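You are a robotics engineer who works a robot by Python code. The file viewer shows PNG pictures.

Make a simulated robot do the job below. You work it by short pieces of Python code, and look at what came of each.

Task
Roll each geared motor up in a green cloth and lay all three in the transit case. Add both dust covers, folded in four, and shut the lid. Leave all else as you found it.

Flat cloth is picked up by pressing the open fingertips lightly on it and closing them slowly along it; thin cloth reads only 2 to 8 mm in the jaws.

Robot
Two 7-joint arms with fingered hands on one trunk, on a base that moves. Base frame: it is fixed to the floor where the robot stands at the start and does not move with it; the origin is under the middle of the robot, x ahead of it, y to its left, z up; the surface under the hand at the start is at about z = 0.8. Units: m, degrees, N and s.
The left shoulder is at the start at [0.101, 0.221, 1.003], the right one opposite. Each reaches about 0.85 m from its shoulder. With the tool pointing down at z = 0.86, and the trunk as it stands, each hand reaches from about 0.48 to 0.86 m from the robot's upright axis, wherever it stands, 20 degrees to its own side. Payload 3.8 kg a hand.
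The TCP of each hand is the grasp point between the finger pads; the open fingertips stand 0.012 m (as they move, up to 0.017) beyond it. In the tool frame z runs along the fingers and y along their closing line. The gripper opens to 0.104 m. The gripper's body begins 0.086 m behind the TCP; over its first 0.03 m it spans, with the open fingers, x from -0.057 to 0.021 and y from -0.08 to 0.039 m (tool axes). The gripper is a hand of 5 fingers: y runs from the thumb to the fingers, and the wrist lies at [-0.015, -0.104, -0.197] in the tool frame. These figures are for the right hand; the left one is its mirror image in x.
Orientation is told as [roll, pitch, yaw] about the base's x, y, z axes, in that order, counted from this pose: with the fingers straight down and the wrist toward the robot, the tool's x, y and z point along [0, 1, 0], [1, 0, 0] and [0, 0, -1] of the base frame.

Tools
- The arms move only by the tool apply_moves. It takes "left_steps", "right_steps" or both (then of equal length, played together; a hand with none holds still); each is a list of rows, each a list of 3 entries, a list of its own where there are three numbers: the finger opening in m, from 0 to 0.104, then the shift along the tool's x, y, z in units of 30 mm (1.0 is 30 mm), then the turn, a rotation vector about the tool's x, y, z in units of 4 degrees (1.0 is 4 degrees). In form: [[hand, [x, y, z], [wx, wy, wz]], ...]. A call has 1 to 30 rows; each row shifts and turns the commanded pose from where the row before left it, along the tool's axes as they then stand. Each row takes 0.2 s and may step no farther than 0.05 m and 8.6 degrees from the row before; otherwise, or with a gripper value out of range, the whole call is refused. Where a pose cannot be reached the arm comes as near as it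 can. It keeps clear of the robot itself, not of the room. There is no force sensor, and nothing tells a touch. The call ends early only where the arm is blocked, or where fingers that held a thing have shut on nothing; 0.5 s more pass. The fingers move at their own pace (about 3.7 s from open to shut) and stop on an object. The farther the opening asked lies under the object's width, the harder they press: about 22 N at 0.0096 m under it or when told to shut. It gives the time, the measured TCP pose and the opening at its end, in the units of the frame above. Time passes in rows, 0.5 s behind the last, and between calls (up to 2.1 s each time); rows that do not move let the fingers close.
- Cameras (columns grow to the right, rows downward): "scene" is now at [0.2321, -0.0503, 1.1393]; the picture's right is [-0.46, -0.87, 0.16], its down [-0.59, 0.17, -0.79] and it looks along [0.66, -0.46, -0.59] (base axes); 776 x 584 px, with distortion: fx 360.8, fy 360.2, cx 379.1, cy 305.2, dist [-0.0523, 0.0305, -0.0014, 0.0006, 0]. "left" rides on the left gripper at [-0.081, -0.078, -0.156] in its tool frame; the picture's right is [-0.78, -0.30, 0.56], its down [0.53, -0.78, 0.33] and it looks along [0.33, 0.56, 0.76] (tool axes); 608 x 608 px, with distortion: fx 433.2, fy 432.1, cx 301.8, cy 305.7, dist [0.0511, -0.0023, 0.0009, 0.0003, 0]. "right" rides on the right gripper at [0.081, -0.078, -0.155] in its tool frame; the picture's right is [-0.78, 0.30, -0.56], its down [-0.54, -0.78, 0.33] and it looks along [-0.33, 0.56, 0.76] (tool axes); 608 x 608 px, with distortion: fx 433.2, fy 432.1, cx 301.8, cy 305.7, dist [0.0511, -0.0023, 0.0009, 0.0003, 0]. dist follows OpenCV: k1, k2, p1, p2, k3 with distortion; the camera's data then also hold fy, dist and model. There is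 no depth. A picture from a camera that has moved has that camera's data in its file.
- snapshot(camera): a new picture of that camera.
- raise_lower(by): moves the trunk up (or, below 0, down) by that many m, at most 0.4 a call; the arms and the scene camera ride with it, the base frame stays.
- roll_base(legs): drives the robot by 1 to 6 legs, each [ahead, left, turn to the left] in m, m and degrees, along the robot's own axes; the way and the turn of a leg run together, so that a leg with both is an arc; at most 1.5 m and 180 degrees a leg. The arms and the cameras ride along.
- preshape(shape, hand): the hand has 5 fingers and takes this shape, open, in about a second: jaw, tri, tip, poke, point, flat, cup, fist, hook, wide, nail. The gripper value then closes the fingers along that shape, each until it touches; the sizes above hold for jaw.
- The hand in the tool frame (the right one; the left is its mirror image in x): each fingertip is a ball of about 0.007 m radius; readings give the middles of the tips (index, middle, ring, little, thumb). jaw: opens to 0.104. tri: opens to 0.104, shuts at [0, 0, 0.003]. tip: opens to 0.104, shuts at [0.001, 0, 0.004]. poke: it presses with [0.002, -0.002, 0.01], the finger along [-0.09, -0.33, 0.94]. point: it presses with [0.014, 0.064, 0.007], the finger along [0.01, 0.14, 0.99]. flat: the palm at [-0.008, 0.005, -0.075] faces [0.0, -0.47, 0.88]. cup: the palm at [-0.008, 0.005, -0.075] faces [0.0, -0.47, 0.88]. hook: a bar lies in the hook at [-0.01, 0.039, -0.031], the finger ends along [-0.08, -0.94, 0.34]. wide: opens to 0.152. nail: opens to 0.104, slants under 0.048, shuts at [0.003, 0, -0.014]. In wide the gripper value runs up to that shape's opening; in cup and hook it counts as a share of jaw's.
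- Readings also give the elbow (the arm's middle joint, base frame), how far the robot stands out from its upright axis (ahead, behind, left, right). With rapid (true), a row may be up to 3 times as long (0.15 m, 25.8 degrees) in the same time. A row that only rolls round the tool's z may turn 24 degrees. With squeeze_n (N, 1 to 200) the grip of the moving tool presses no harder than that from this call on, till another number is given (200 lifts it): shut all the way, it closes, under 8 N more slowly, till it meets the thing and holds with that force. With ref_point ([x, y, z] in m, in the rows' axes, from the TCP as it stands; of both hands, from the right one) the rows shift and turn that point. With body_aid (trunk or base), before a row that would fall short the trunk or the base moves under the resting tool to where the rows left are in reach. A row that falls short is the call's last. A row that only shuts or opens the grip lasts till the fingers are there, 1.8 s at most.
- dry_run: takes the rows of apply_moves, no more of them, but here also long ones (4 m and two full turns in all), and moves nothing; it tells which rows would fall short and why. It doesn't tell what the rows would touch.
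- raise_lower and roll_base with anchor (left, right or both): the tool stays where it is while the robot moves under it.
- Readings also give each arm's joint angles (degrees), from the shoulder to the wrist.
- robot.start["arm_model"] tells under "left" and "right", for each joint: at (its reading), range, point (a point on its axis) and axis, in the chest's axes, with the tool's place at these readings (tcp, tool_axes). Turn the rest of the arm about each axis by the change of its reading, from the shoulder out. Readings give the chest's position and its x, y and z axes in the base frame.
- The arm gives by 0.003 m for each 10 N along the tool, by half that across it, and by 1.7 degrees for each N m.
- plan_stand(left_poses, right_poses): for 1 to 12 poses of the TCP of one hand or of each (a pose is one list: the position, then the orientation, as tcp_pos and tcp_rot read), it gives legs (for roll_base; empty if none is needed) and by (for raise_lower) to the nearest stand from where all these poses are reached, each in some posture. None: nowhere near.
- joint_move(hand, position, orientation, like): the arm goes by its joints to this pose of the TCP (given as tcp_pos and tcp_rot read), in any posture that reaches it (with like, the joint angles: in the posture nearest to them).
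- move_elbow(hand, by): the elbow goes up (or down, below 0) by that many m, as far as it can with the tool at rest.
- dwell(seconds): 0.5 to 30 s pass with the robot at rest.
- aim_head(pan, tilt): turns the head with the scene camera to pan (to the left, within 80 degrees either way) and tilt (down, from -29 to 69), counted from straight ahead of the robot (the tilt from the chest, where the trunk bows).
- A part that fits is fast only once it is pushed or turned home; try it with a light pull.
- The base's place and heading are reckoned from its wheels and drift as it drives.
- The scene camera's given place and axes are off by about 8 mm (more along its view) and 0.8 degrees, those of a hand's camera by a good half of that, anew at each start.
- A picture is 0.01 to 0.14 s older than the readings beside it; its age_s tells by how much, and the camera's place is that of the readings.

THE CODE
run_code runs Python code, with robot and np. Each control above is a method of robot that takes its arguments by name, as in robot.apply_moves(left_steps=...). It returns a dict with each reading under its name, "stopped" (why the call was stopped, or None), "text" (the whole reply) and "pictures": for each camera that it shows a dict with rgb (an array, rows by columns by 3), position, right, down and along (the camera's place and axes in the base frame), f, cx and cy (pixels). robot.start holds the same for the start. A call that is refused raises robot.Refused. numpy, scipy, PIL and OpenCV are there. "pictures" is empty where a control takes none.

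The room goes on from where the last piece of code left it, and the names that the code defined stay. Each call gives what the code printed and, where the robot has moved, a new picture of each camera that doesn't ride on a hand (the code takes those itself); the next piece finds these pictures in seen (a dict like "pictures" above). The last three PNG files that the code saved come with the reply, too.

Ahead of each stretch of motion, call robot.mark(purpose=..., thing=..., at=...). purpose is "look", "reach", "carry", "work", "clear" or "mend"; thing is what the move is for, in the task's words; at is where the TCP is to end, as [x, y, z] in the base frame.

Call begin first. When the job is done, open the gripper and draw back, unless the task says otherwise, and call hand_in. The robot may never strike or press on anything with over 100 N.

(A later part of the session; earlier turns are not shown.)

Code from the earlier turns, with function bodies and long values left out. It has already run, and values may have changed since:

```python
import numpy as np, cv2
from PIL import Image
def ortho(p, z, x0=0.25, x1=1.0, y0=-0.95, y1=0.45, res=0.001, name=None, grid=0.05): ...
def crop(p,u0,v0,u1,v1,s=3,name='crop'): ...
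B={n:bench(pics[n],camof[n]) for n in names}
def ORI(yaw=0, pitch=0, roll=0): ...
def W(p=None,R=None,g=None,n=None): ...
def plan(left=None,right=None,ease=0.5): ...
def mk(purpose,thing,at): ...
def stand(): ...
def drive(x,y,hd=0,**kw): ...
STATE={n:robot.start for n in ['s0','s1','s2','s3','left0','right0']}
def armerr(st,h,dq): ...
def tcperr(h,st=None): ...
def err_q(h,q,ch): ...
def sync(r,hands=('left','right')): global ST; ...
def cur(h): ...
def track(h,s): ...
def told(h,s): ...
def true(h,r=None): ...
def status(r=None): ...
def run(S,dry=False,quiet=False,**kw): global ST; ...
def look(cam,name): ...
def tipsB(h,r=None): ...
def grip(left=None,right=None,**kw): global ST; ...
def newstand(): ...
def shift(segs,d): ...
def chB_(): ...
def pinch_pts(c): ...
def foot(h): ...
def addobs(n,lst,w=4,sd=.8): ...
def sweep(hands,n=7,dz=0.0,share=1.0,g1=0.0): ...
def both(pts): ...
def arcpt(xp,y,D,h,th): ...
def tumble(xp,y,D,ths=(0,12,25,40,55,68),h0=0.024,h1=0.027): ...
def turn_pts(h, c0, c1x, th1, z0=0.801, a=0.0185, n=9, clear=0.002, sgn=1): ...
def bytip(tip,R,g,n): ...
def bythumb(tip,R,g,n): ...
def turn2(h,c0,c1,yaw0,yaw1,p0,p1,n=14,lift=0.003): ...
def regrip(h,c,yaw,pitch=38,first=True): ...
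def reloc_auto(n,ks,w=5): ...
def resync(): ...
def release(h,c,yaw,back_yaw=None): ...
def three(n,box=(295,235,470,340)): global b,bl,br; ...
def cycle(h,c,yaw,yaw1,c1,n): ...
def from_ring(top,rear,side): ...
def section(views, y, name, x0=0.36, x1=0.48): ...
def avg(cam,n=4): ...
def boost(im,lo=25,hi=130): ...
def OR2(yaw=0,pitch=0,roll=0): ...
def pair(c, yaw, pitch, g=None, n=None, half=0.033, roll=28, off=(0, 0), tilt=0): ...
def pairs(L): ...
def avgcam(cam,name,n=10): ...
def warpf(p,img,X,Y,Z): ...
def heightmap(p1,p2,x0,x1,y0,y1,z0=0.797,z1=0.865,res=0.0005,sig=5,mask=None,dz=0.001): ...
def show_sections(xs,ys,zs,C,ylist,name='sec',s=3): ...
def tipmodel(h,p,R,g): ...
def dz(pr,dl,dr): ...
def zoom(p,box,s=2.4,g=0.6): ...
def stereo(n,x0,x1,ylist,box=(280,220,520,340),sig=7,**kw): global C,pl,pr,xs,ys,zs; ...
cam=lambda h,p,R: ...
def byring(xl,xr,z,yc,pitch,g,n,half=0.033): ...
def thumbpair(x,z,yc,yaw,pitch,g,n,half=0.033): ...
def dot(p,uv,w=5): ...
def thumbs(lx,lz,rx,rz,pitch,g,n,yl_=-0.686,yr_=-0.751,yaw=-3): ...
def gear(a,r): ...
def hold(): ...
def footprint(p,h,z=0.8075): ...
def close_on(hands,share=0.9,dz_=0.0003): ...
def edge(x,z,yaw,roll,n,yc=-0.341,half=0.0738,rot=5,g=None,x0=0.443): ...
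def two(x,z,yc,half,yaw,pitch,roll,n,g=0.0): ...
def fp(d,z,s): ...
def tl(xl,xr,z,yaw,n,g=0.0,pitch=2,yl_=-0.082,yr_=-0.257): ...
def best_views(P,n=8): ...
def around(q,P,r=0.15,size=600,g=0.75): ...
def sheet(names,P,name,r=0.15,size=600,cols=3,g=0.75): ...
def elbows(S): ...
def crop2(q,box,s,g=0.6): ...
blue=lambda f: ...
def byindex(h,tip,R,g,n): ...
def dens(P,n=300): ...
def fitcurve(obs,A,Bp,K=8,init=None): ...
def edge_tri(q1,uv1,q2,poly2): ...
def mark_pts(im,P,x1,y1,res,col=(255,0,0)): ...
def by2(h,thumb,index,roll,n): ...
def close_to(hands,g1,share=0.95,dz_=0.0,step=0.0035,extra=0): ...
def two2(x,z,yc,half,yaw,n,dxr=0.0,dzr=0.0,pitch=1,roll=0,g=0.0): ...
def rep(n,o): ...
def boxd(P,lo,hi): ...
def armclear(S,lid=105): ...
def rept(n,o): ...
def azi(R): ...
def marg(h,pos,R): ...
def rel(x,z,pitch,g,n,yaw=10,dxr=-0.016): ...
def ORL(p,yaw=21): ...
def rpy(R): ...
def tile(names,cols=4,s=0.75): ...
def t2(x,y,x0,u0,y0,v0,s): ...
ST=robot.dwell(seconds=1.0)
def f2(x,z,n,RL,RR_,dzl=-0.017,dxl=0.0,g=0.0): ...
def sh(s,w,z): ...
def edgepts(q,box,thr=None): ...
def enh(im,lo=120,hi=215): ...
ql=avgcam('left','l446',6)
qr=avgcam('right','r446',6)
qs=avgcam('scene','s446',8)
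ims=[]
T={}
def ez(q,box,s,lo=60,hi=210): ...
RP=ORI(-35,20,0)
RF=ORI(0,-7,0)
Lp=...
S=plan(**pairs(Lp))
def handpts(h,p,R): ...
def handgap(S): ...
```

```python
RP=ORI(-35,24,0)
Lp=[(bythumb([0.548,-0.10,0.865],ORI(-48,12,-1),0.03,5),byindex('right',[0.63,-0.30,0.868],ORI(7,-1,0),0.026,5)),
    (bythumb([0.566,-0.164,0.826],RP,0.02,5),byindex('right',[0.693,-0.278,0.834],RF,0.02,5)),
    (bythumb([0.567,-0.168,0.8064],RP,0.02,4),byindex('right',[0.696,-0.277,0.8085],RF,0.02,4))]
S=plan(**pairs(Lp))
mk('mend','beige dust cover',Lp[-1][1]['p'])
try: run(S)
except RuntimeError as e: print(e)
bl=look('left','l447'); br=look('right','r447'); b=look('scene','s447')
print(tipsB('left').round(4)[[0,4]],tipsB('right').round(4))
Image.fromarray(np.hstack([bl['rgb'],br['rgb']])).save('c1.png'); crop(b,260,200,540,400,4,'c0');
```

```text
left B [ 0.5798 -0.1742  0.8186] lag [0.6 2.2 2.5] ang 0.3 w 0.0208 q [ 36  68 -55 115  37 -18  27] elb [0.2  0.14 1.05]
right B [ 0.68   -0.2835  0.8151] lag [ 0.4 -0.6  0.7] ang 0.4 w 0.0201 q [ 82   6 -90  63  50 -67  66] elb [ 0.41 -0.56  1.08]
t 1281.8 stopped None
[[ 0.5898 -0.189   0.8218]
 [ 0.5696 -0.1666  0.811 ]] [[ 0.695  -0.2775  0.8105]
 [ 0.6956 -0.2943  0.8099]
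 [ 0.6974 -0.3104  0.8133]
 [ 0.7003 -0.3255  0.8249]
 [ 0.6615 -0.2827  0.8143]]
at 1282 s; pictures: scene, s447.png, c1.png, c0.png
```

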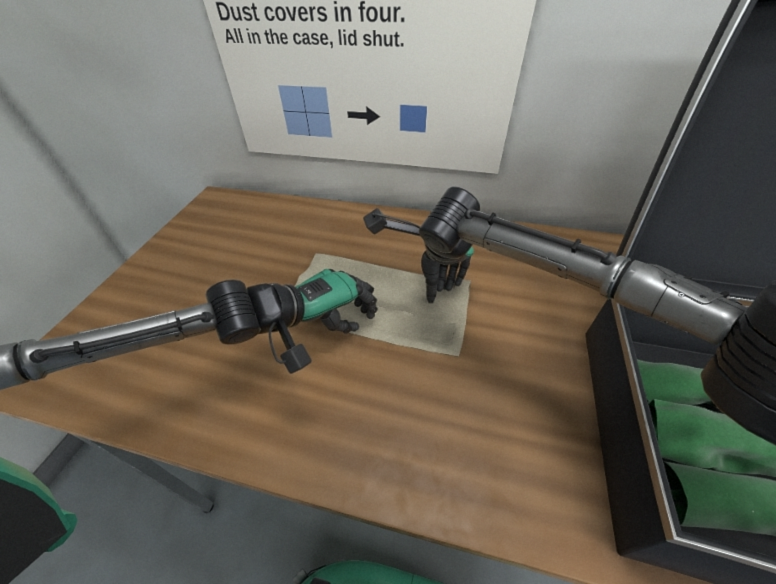

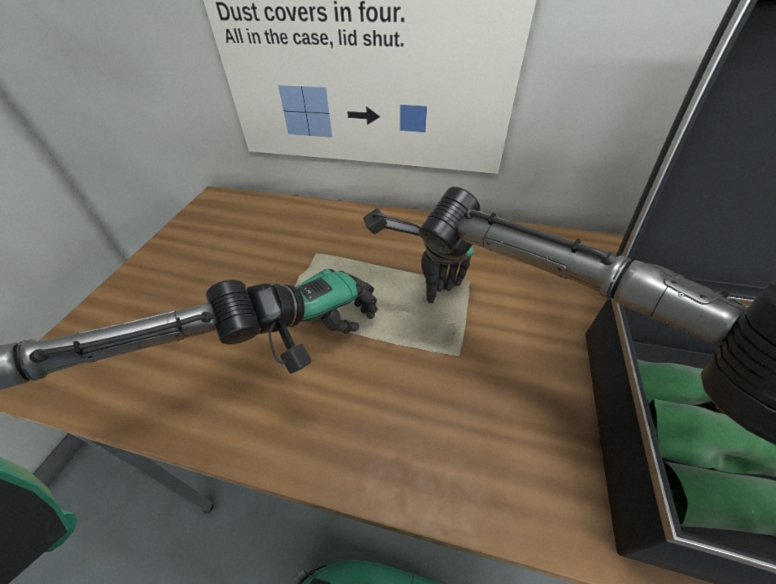

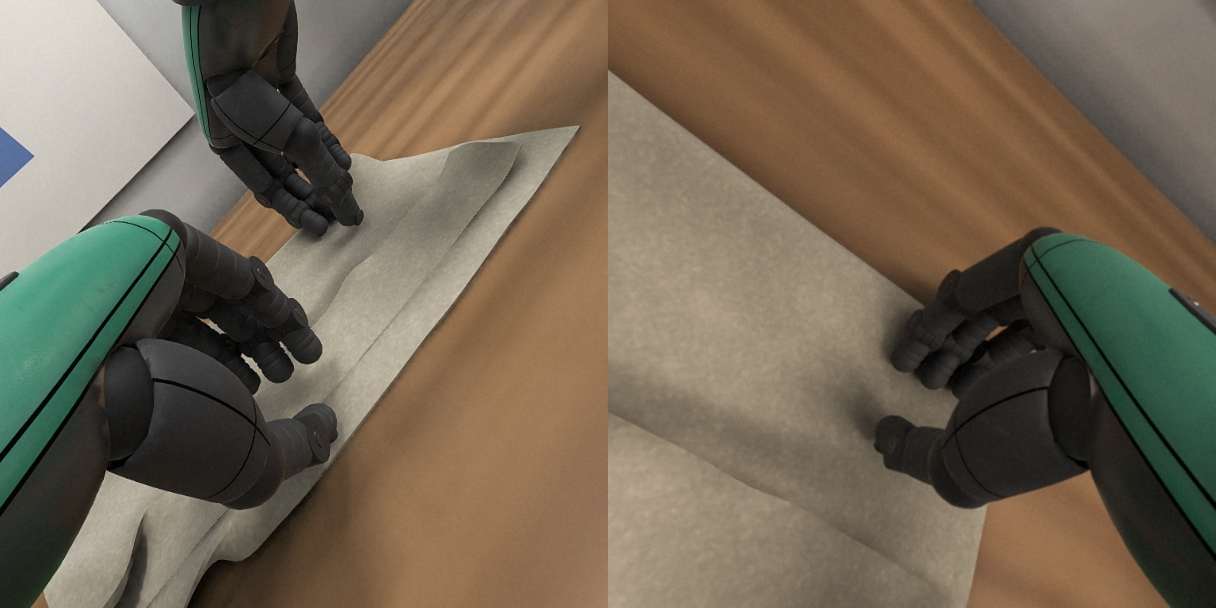

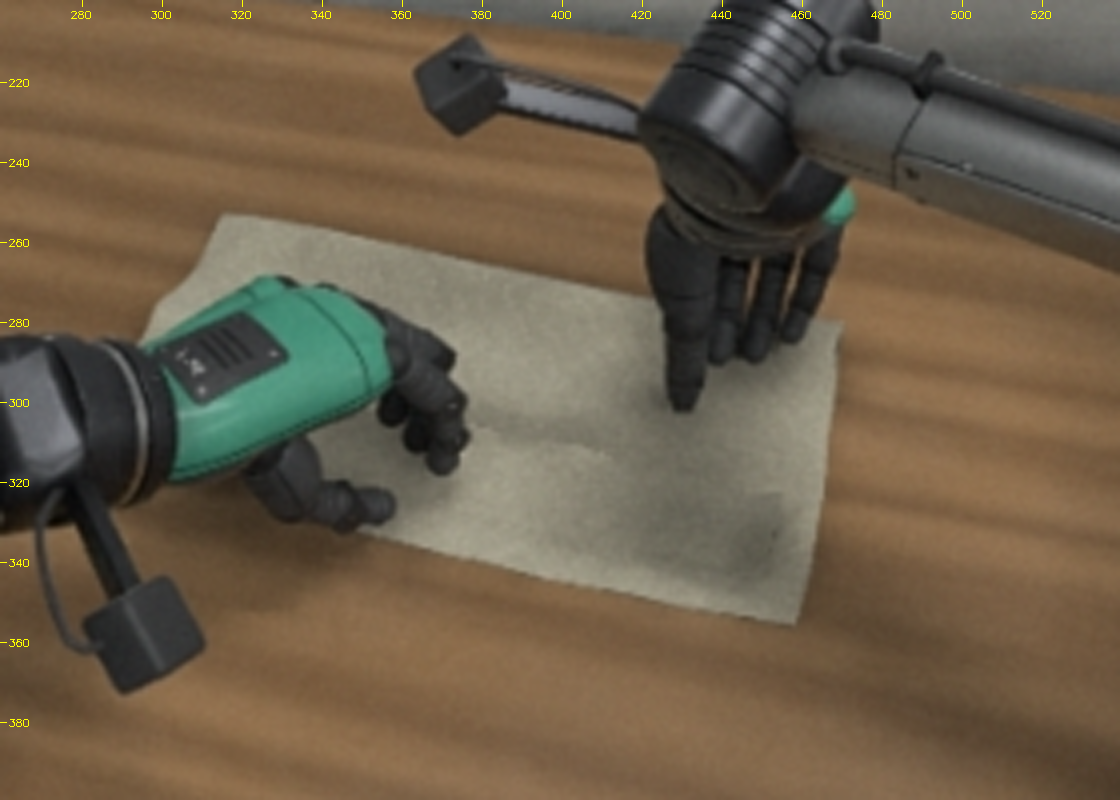

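```python
S=plan(right=[byindex('right',[0.698,-0.277,0.8078],RF,0.02,1),byindex('right',[0.728,-0.2785,0.8078],RF,0.02,8)])
ok=run(S,dry=True)
if ok:
    mk('mend','beige dust cover',S['right'][-1][0])
    try: run(S)
    except RuntimeError as e: print(e)
    bl=look('left','l448'); br=look('right','r448'); b=look('scene','s448')
    ims=[]
    for k in ('l447','l448','s447','s448'):
        qq=dict(B[k]); qq['rgb']=enh(B[k]['rgb'],70,205); ims.append(ortho(qq,0.807,0.53,0.78,-0.38,-0.01,0.0004,grid=0.02))
    Image.fromarray(np.vstack([np.hstack(ims[:2]),np.hstack(ims[2:])])).save('c0.png')
    Image.fromarray(np.hstack([bl['rgb'],br['rgb']])).save('c1.png')
```

```text
9 rows: every row is in reach
left B [ 0.5807 -0.175   0.8201] lag [1.5 1.3 4. ] ang 0.4 w 0.0211 q [ 36  68 -55 115  37 -18  27] elb [0.2  0.14 1.05]
right B [ 0.7102 -0.2849  0.8156] lag [-1.5 -0.4  1.8] ang 0.3 w 0.0201 q [ 82   1 -89  51  52 -64  59] elb [ 0.41 -0.54  1.08]
t 1283.9 stopped None
at 1284 s; pictures: scene, s448.png, c0.png, c1.png
```

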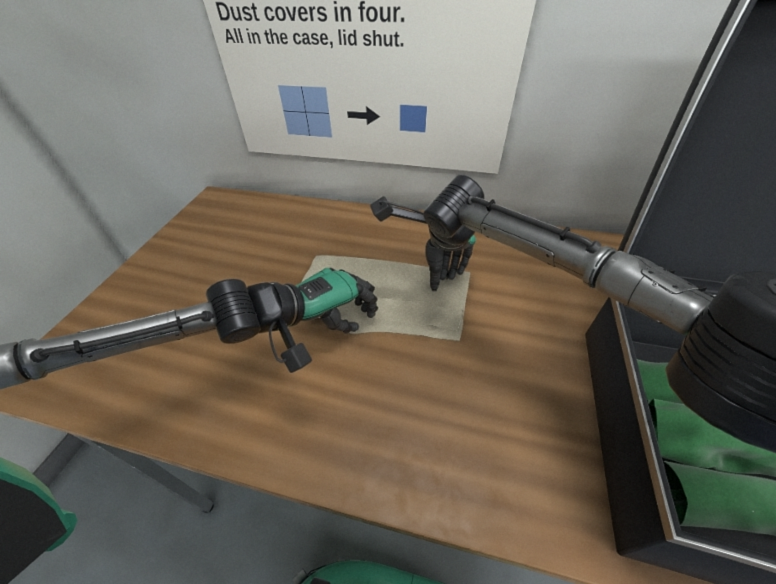

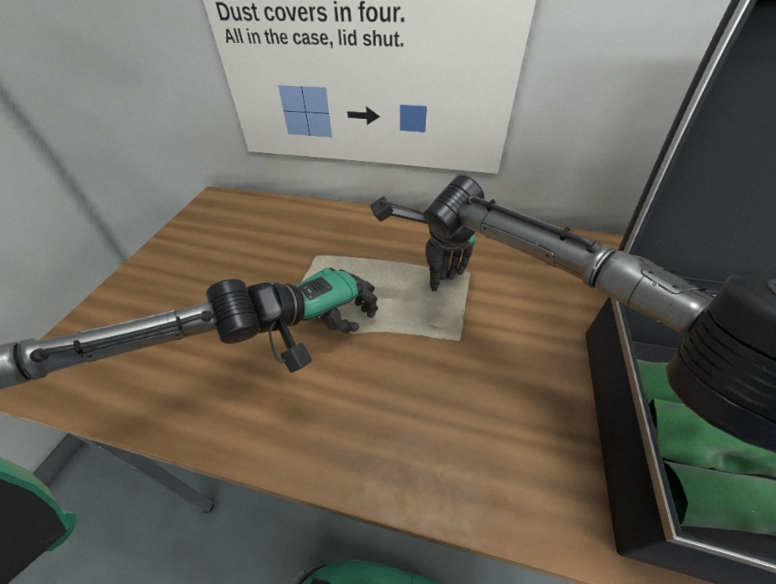

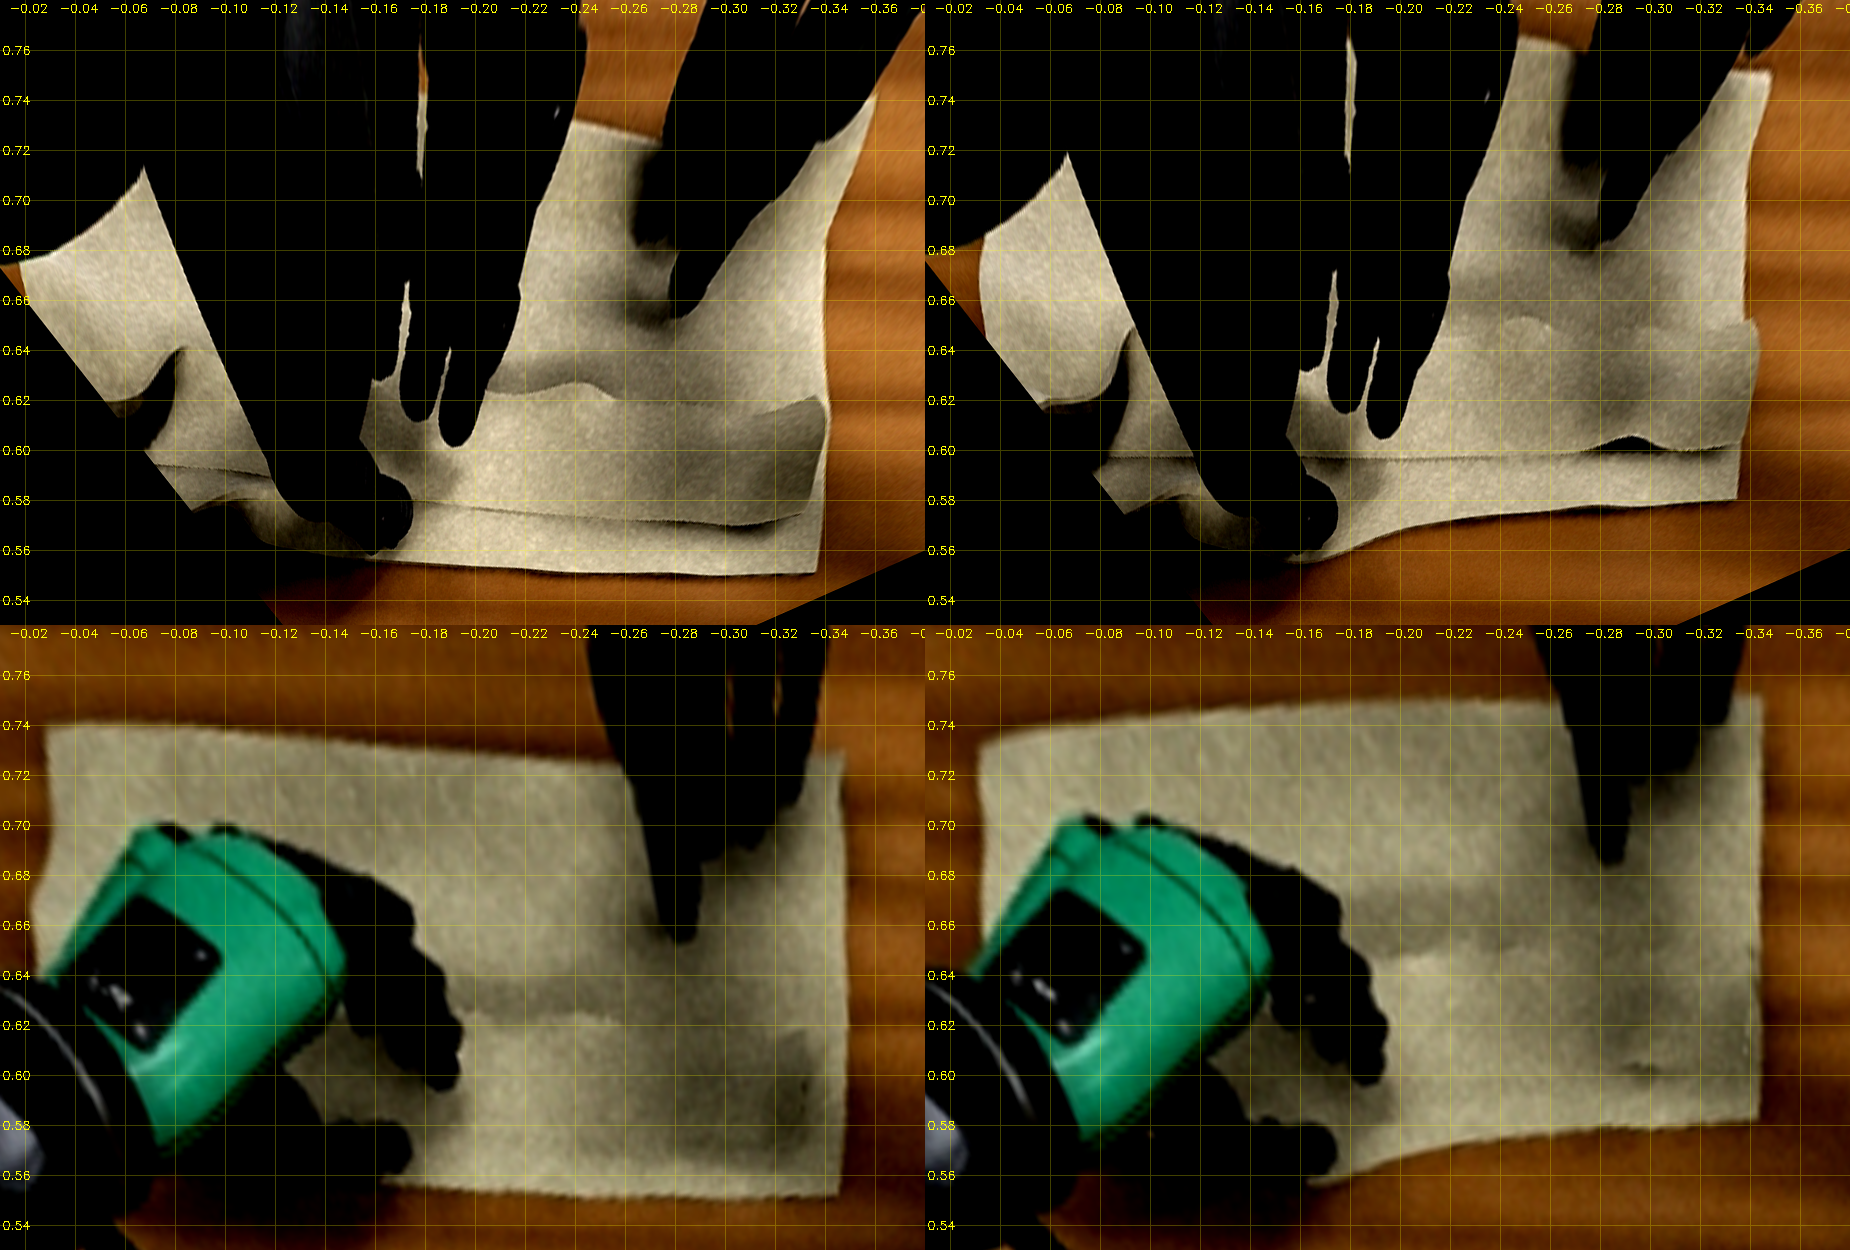

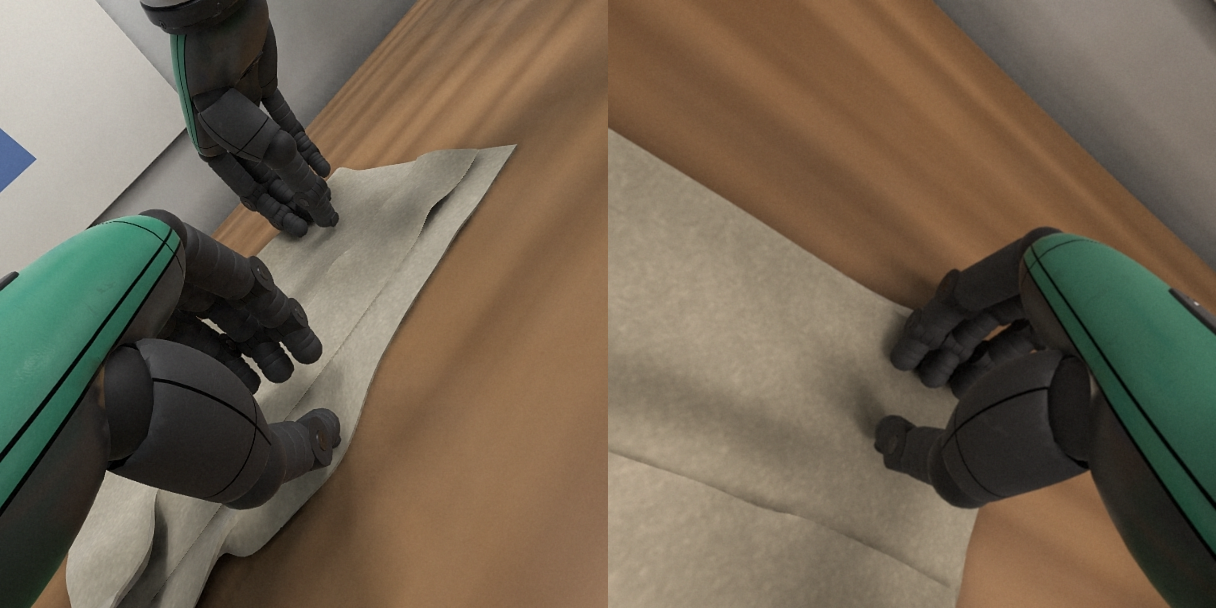

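```python
ql=avgcam('left','l449',5); qr=avgcam('right','r449',5)
Image.fromarray(np.hstack([ez(ql,(310,120,530,340),4,70,200),ez(qr,(160,388,380,608),4,70,170)])).save('c0.png')
Image.fromarray(ez(ql,(40,420,260,608),5,50,205)).save('c1.png')
```

```text
at 1284 s; pictures: r449.png, c0.png, c1.png
```

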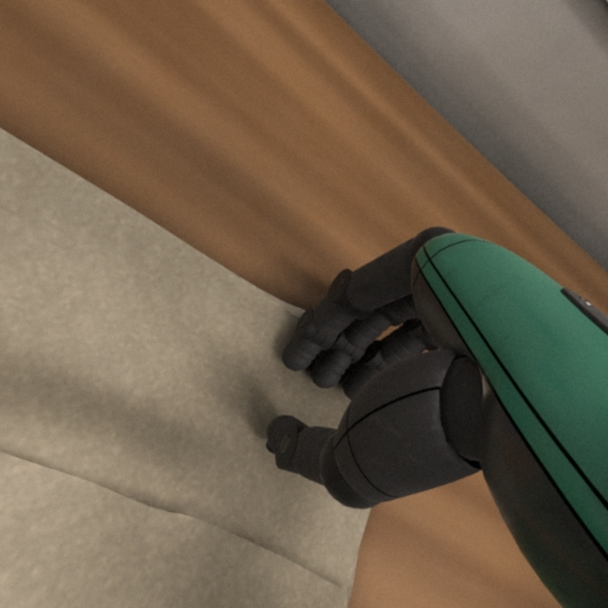

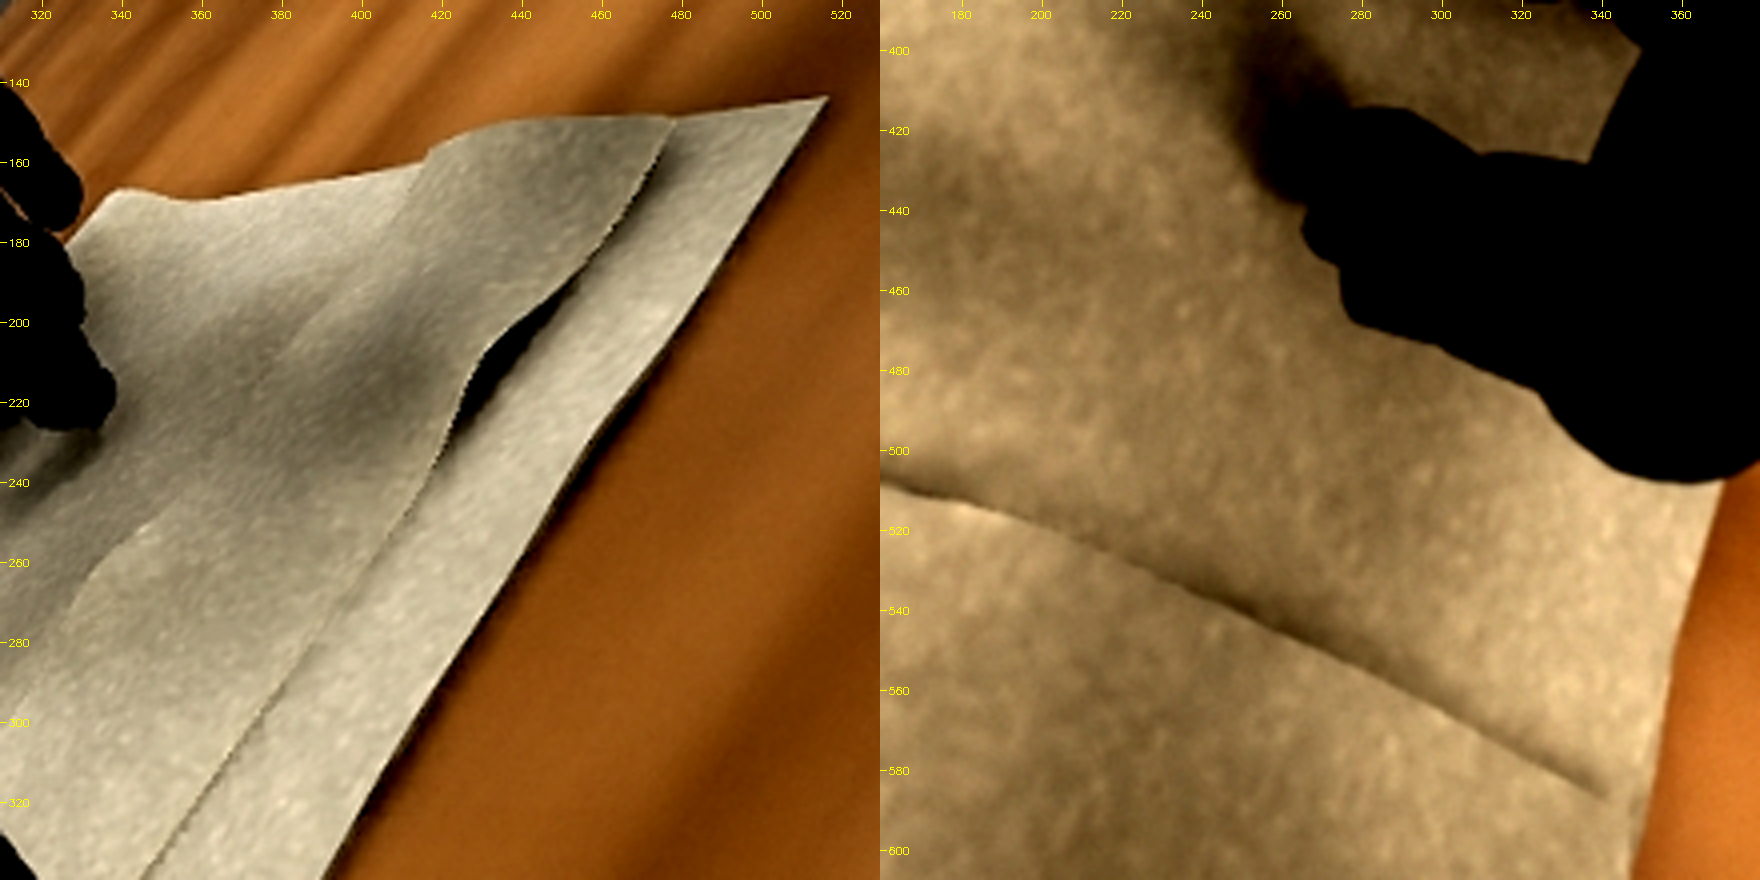

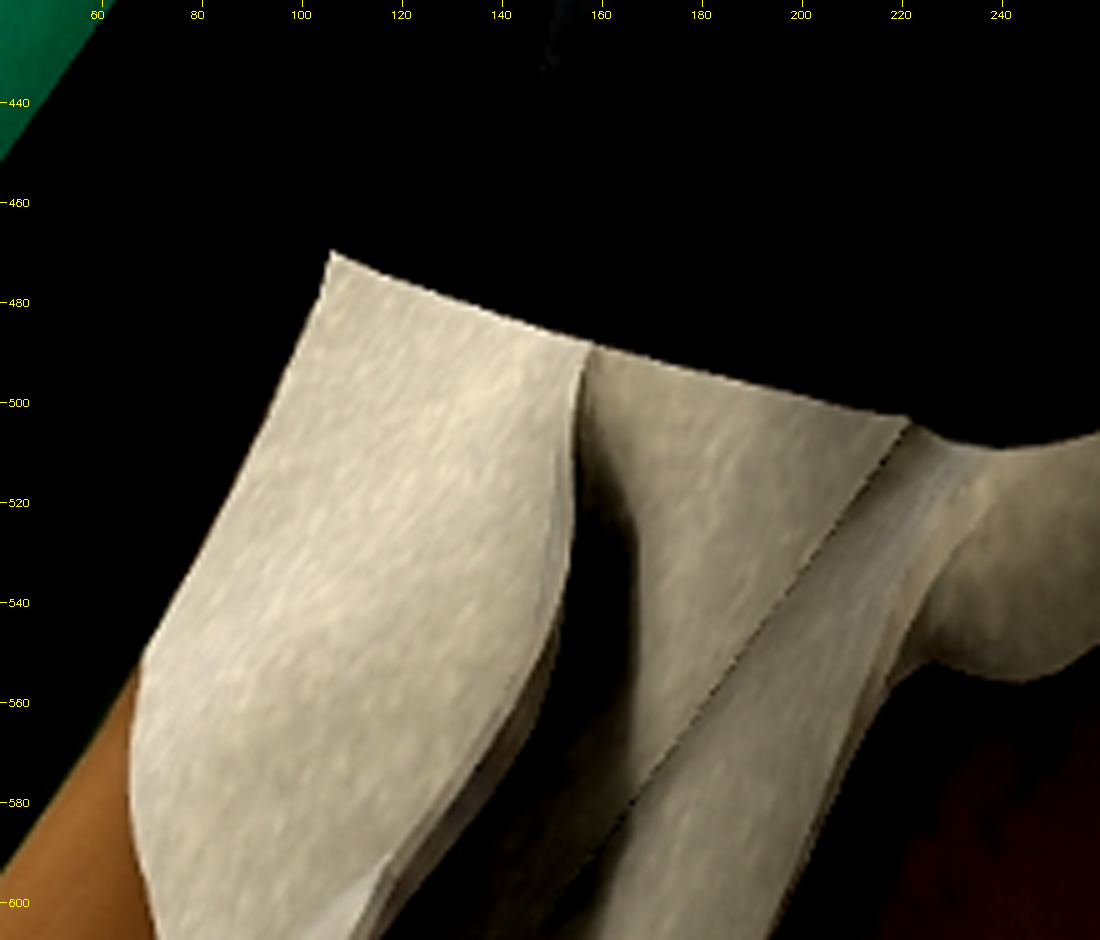

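```python
polyR=[(0,453),(60,470),(120,493),(160,508),(185,514),(220,528),(260,544),(300,564),(342,587)]
for uv in [(417,157),(410,168),(400,184),(385,203),(347,251),(332,262),(322,282)]: print('far',uv,edge_tri(B['l449'],np.array(uv,float),B['r449'],polyR))
polyE=[(371,507),(364,530),(358,556),(352,582),(347,606)]
for uv in [(365,169),(385,165),(405,161),(425,153),(440,149)]: print('side',uv,edge_tri(B['l449'],np.array(uv,float),B['r449'],polyE))
# earlier pair, near line and hem
def poly_of(q,pts): return [tuple(p) for p in pts]
nearR=[(0,35),(60,108),(120,182),(180,250),(243,318),(265,332)]
for uv in [(365,43),(363,60),(356,100),(347,140),(334,195),(326,225),(312,270)]: print('near',uv,edge_tri(B['l445'],np.array(uv,float),B['r445'],nearR))
hemR=[(0,108),(120,232),(190,300),(265,373)]
for uv in [(387,20),(386,50),(379,110),(371,160),(364,198)]: print('hem',uv,edge_tri(B['l445'],np.array(uv,float),B['r445'],hemR))
Image.fromarray(np.hstack([ez(B['r446'],(0,0,300,300),3,110,205),ez(B['l447'],(290,110,590,410),3,80,205)])).save('c0.png')
```

```text
far (417, 157) (array([ 0.6494, -0.3373,  0.8086]), np.float64(2.6))
far (410, 168) (array([ 0.65  , -0.3295,  0.8075]), np.float64(0.3))
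far (400, 184) (array([ 0.6509, -0.3177,  0.8055]), np.float64(0.7))
far (385, 203) (array([ 0.6517, -0.3014,  0.805 ]), np.float64(1.0))
far (347, 251) (array([ 0.6512, -0.2609,  0.8054]), np.float64(0.5))
far (332, 262) (array([ 0.6499, -0.2483,  0.8095]), np.float64(0.0))
far (322, 282) (array([ 0.6498, -0.2353,  0.8064]), np.float64(0.8))
side (365, 169) (array([ 0.6813, -0.3273,  0.8192]), np.float64(23.5))
side (385, 165) (array([ 0.6829, -0.3404,  0.8073]), np.float64(7.4))
side (405, 161) (array([ 0.6713, -0.3456,  0.8022]), np.float64(0.0))
side (425, 153) (array([ 0.6468, -0.3423,  0.8074]), np.float64(0.0))
side (440, 149) (array([ 0.6433, -0.3488,  0.802 ]), np.float64(9.5))
near (365, 43) (array([ 0.5277, -0.1996,  0.8797]), np.float64(0.0))
near (363, 60) (array([ 0.5375, -0.2114,  0.863 ]), np.float64(0.0))
near (356, 100) (array([ 0.584 , -0.2767,  0.789 ]), np.float64(1.8))
near (347, 140) (array([ 0.6113, -0.2769,  0.7516]), np.float64(2.5))
near (334, 195) (array([ 0.6591, -0.2729,  0.6873]), np.float64(2.5))
near (326, 225) (array([ 0.6923, -0.2682,  0.6438]), np.float64(1.2))
near (312, 270) (array([ 0.6285, -0.1386,  0.7522]), np.float64(0.0))
hem (387, 20) (array([ 0.5504, -0.3234,  0.8114]), np.float64(0.0))
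hem (386, 50) (array([ 0.5422, -0.2693,  0.8242]), np.float64(0.0))
hem (379, 110) (array([ 0.5423, -0.2102,  0.8256]), np.float64(0.0))
hem (371, 160) (array([ 0.5419, -0.1628,  0.831 ]), np.float64(0.5))
hem (364, 198) (array([ 0.5542, -0.1502,  0.8126]), np.float64(2.1))
at 1284 s; pictures: c0.png
```

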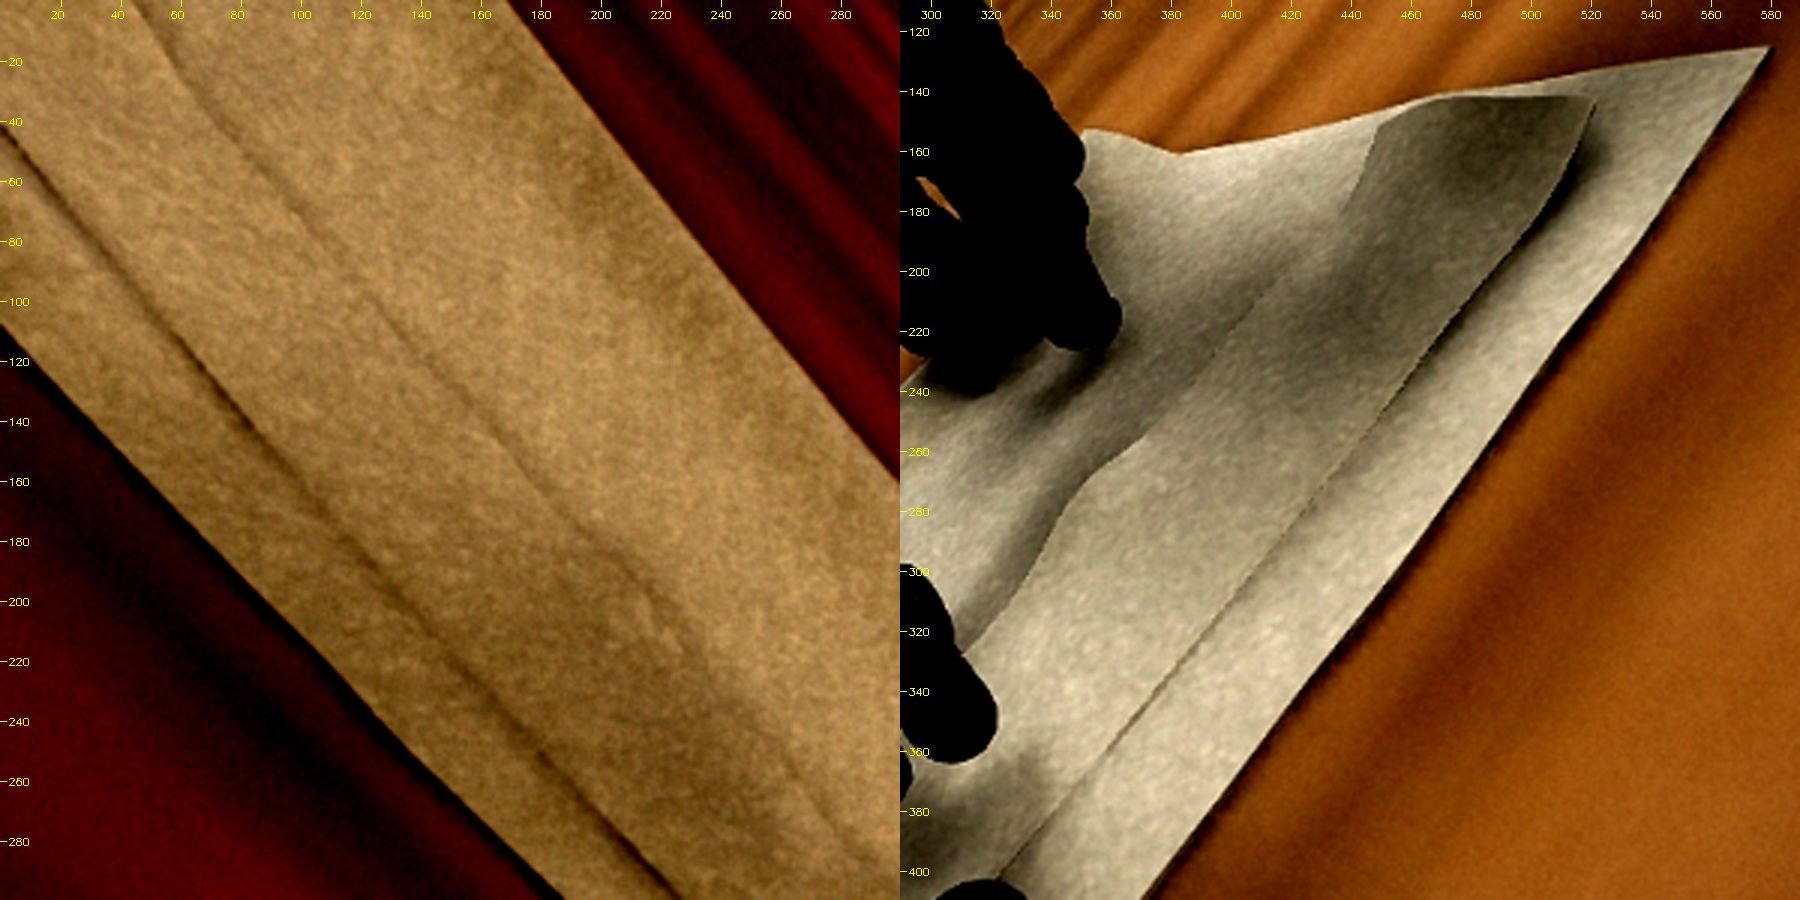

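```python
Ls=[(bythumb([0.566,-0.163,0.835],ORI(-37,22,0),0.022,3),byindex('right',[0.726,-0.278,0.835],ORI(2,-6,0),0.022,3)),
    (W([0.585,-0.07,0.885],ORI(-52,15,0),0.03,6),W([0.695,-0.27,0.868],ORI(32,-3,0),0.045,6)),
    (W([0.63,0.035,0.885],ORI(-68,10,0),0.03,6),W([0.668,-0.22,0.862],ORI(70,0,0),0.07,6)),
    (W([0.655,0.075,0.87],ORI(-74,10,0),0.03,4),W([0.66,-0.19,0.84],ORI(88,0,0),0.08,4))]
S=plan(**pairs(Ls)); ok=run(S,dry=True); armclear(S); elbows(S); handgap(S)
S_=plan(right=[c for _,c in Ls]+[W([0.66,-0.19,0.811],ORI(88,0,0),0.08,4)]); run(S_,dry=True); elbows(S_)
```

```text
19 rows: every row is in reach
left axis to case (np.float64(0.489), 0, 23) lid (np.float64(0.534), 0, 23) table (np.float64(0.164), 0, 23)
right axis to case (np.float64(0.17), 14, 13) lid (np.float64(0.194), 10, 19) table (np.float64(0.23), 0, 23)
left elbow zmin 1.05 end [0.34 0.07 1.09] margin 25.0 j 5 qend [ 76.  45. -57.  28. 115. -90. -97.]
right elbow zmin 1.07 end [ 0.39 -0.46  1.09] margin 9.0 j 1 qend [ 81. -14. -72.  22.  96. -63. -62.]
hand gap (np.float64(0.098), (np.int64(1), np.int64(0)))
23 rows: right hand would fall short: row 23 (row 23: the arm is stretched; short by 0.005 m and 0.0 degrees; the last pose is in reach with the trunk moved by -0.1 m; with body_aid the robot looks for a place from which the rows are in reach)
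right elbow zmin 1.08 end [ 0.38 -0.44  1.08] margin 4.0 j 1 qend [ 80. -19. -71.  12.  97. -61. -69.]
at 1284 s; pictures: scene
```

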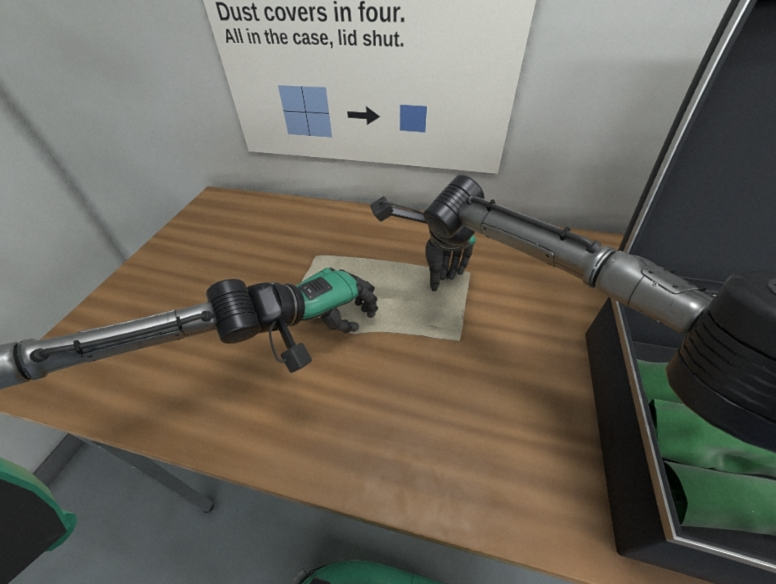

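```python
Ls=[(bythumb([0.566,-0.163,0.835],ORI(-37,22,0),0.022,3),byindex('right',[0.726,-0.280,0.835],ORI(2,-6,0),0.022,3)),
    (W([0.595,-0.125,0.878],ORI(-52,15,0),0.03,6),W([0.69,-0.305,0.862],ORI(42,-3,0),0.052,7)),
    (W([0.645,-0.065,0.875],ORI(-72,10,0),0.03,7),W([0.66,-0.33,0.85],ORI(88,0,0),0.08,7))]
S=plan(**pairs(Ls)); ok=run(S,dry=True); armclear(S); elbows(S); handgap(S)
S_=plan(right=[c for _,c in Ls]+[W([0.66,-0.33,0.811],ORI(88,0,0),0.08,4)]); ok2=run(S_,dry=True); elbows(S_); armclear(S_)
print(stand(), ST.get('stands_out',None), [k for k in ST if 'out' in k])
```

```text
17 rows: every row is in reach
left axis to case (np.float64(0.489), 0, 23) lid (np.float64(0.534), 0, 23) table (np.float64(0.164), 0, 23)
right axis to case (np.float64(0.152), 16, 17) lid (np.float64(0.108), 16, 22) table (np.float64(0.23), 0, 23)
left elbow zmin 1.05 end [0.29 0.11 1.07] margin 26.0 j 3 qend [ 65.  55. -58.  71. 115. -68. -70.]
right elbow zmin 1.07 end [ 0.4  -0.62  1.07] margin 24.0 j 1 qend [ 78.  17. -73.  58.  99. -66. -56.]
hand gap (np.float64(0.099), (np.int64(1), np.int64(0)))
21 rows: every row is in reach
right elbow zmin 1.05 end [ 0.4  -0.61  1.05] margin 24.0 j 1 qend [ 75.  15. -74.  54.  98. -63. -60.]
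right axis to case (np.float64(0.126), 20, 18) lid (np.float64(0.105), 20, 21) table (np.float64(0.208), 20, 23)
(array([ 0.07937138, -0.33966442]), np.float64(-0.059983457559360076)) None ["right joints allow a turn about the tool's z of", 'stands out']
at 1284 s; pictures: scene
```

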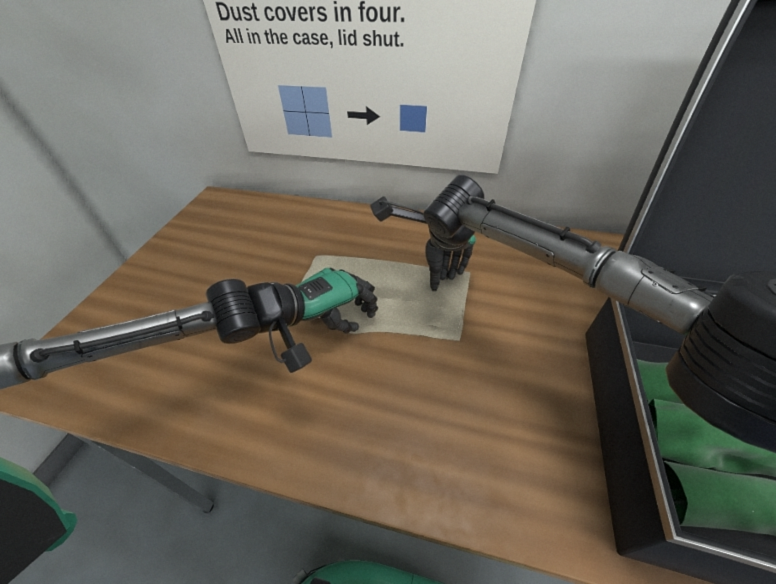

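```python
mk('reach','beige dust cover',[0.66,-0.19,0.85])
try: run(S)
except RuntimeError as e: print(e); raise
bl=look('left','l450'); br=look('right','r450'); b=look('scene','s450')
drive(0.077,-0.20,0); status()
bl=look('left','l451'); br=look('right','r451'); b=look('scene','s451')
Image.fromarray(np.vstack([np.hstack([B['l450']['rgb'],B['r450']['rgb']]),np.hstack([bl['rgb'],br['rgb']])])).save('c1.png')
ims=[]
for k in ('s450','s451','l451','r451'):
    qq=dict(B[k]); qq['rgb']=enh(B[k]['rgb'],70,205); ims.append(ortho(qq,0.806,0.53,0.78,-0.38,-0.01,0.0004,grid=0.02))
Image.fromarray(np.vstack([np.hstack(ims[:2]),np.hstack(ims[2:])])).save('c0.png')
```

```text
left B [ 0.6465 -0.0633  0.875 ] lag [1.4 1.7 0.1] ang 0.3 w 0.0284 q [ 67  56 -59  72 116 -68 -70] elb [0.29 0.11 1.07]
right B [ 0.6598 -0.3305  0.849 ] lag [-0.3 -0.5 -1. ] ang 0.3 w 0.0809 q [ 78  18 -74  58  99 -65 -56] elb [ 0.4  -0.62  1.06]
t 1287.8 stopped None
stand (array([ 0.0761104 , -0.20503565]), np.float64(0.1400165424406392)) None 1289.6
left B [0.6441 0.0754 0.8743] lag [0. 0. 0.] ang 0.0 w 0.0284 q [ 67  56 -59  72 116 -68 -70] elb [0.29 0.24 1.07]
right B [ 0.6574 -0.1918  0.8491] lag [0. 0. 0.] ang 0.0 w 0.0809 q [ 78  18 -74  58  99 -65 -56] elb [ 0.4  -0.49  1.06]
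t 1289.6 stopped None
at 1290 s; pictures: scene, s451.png, c1.png, c0.png
```

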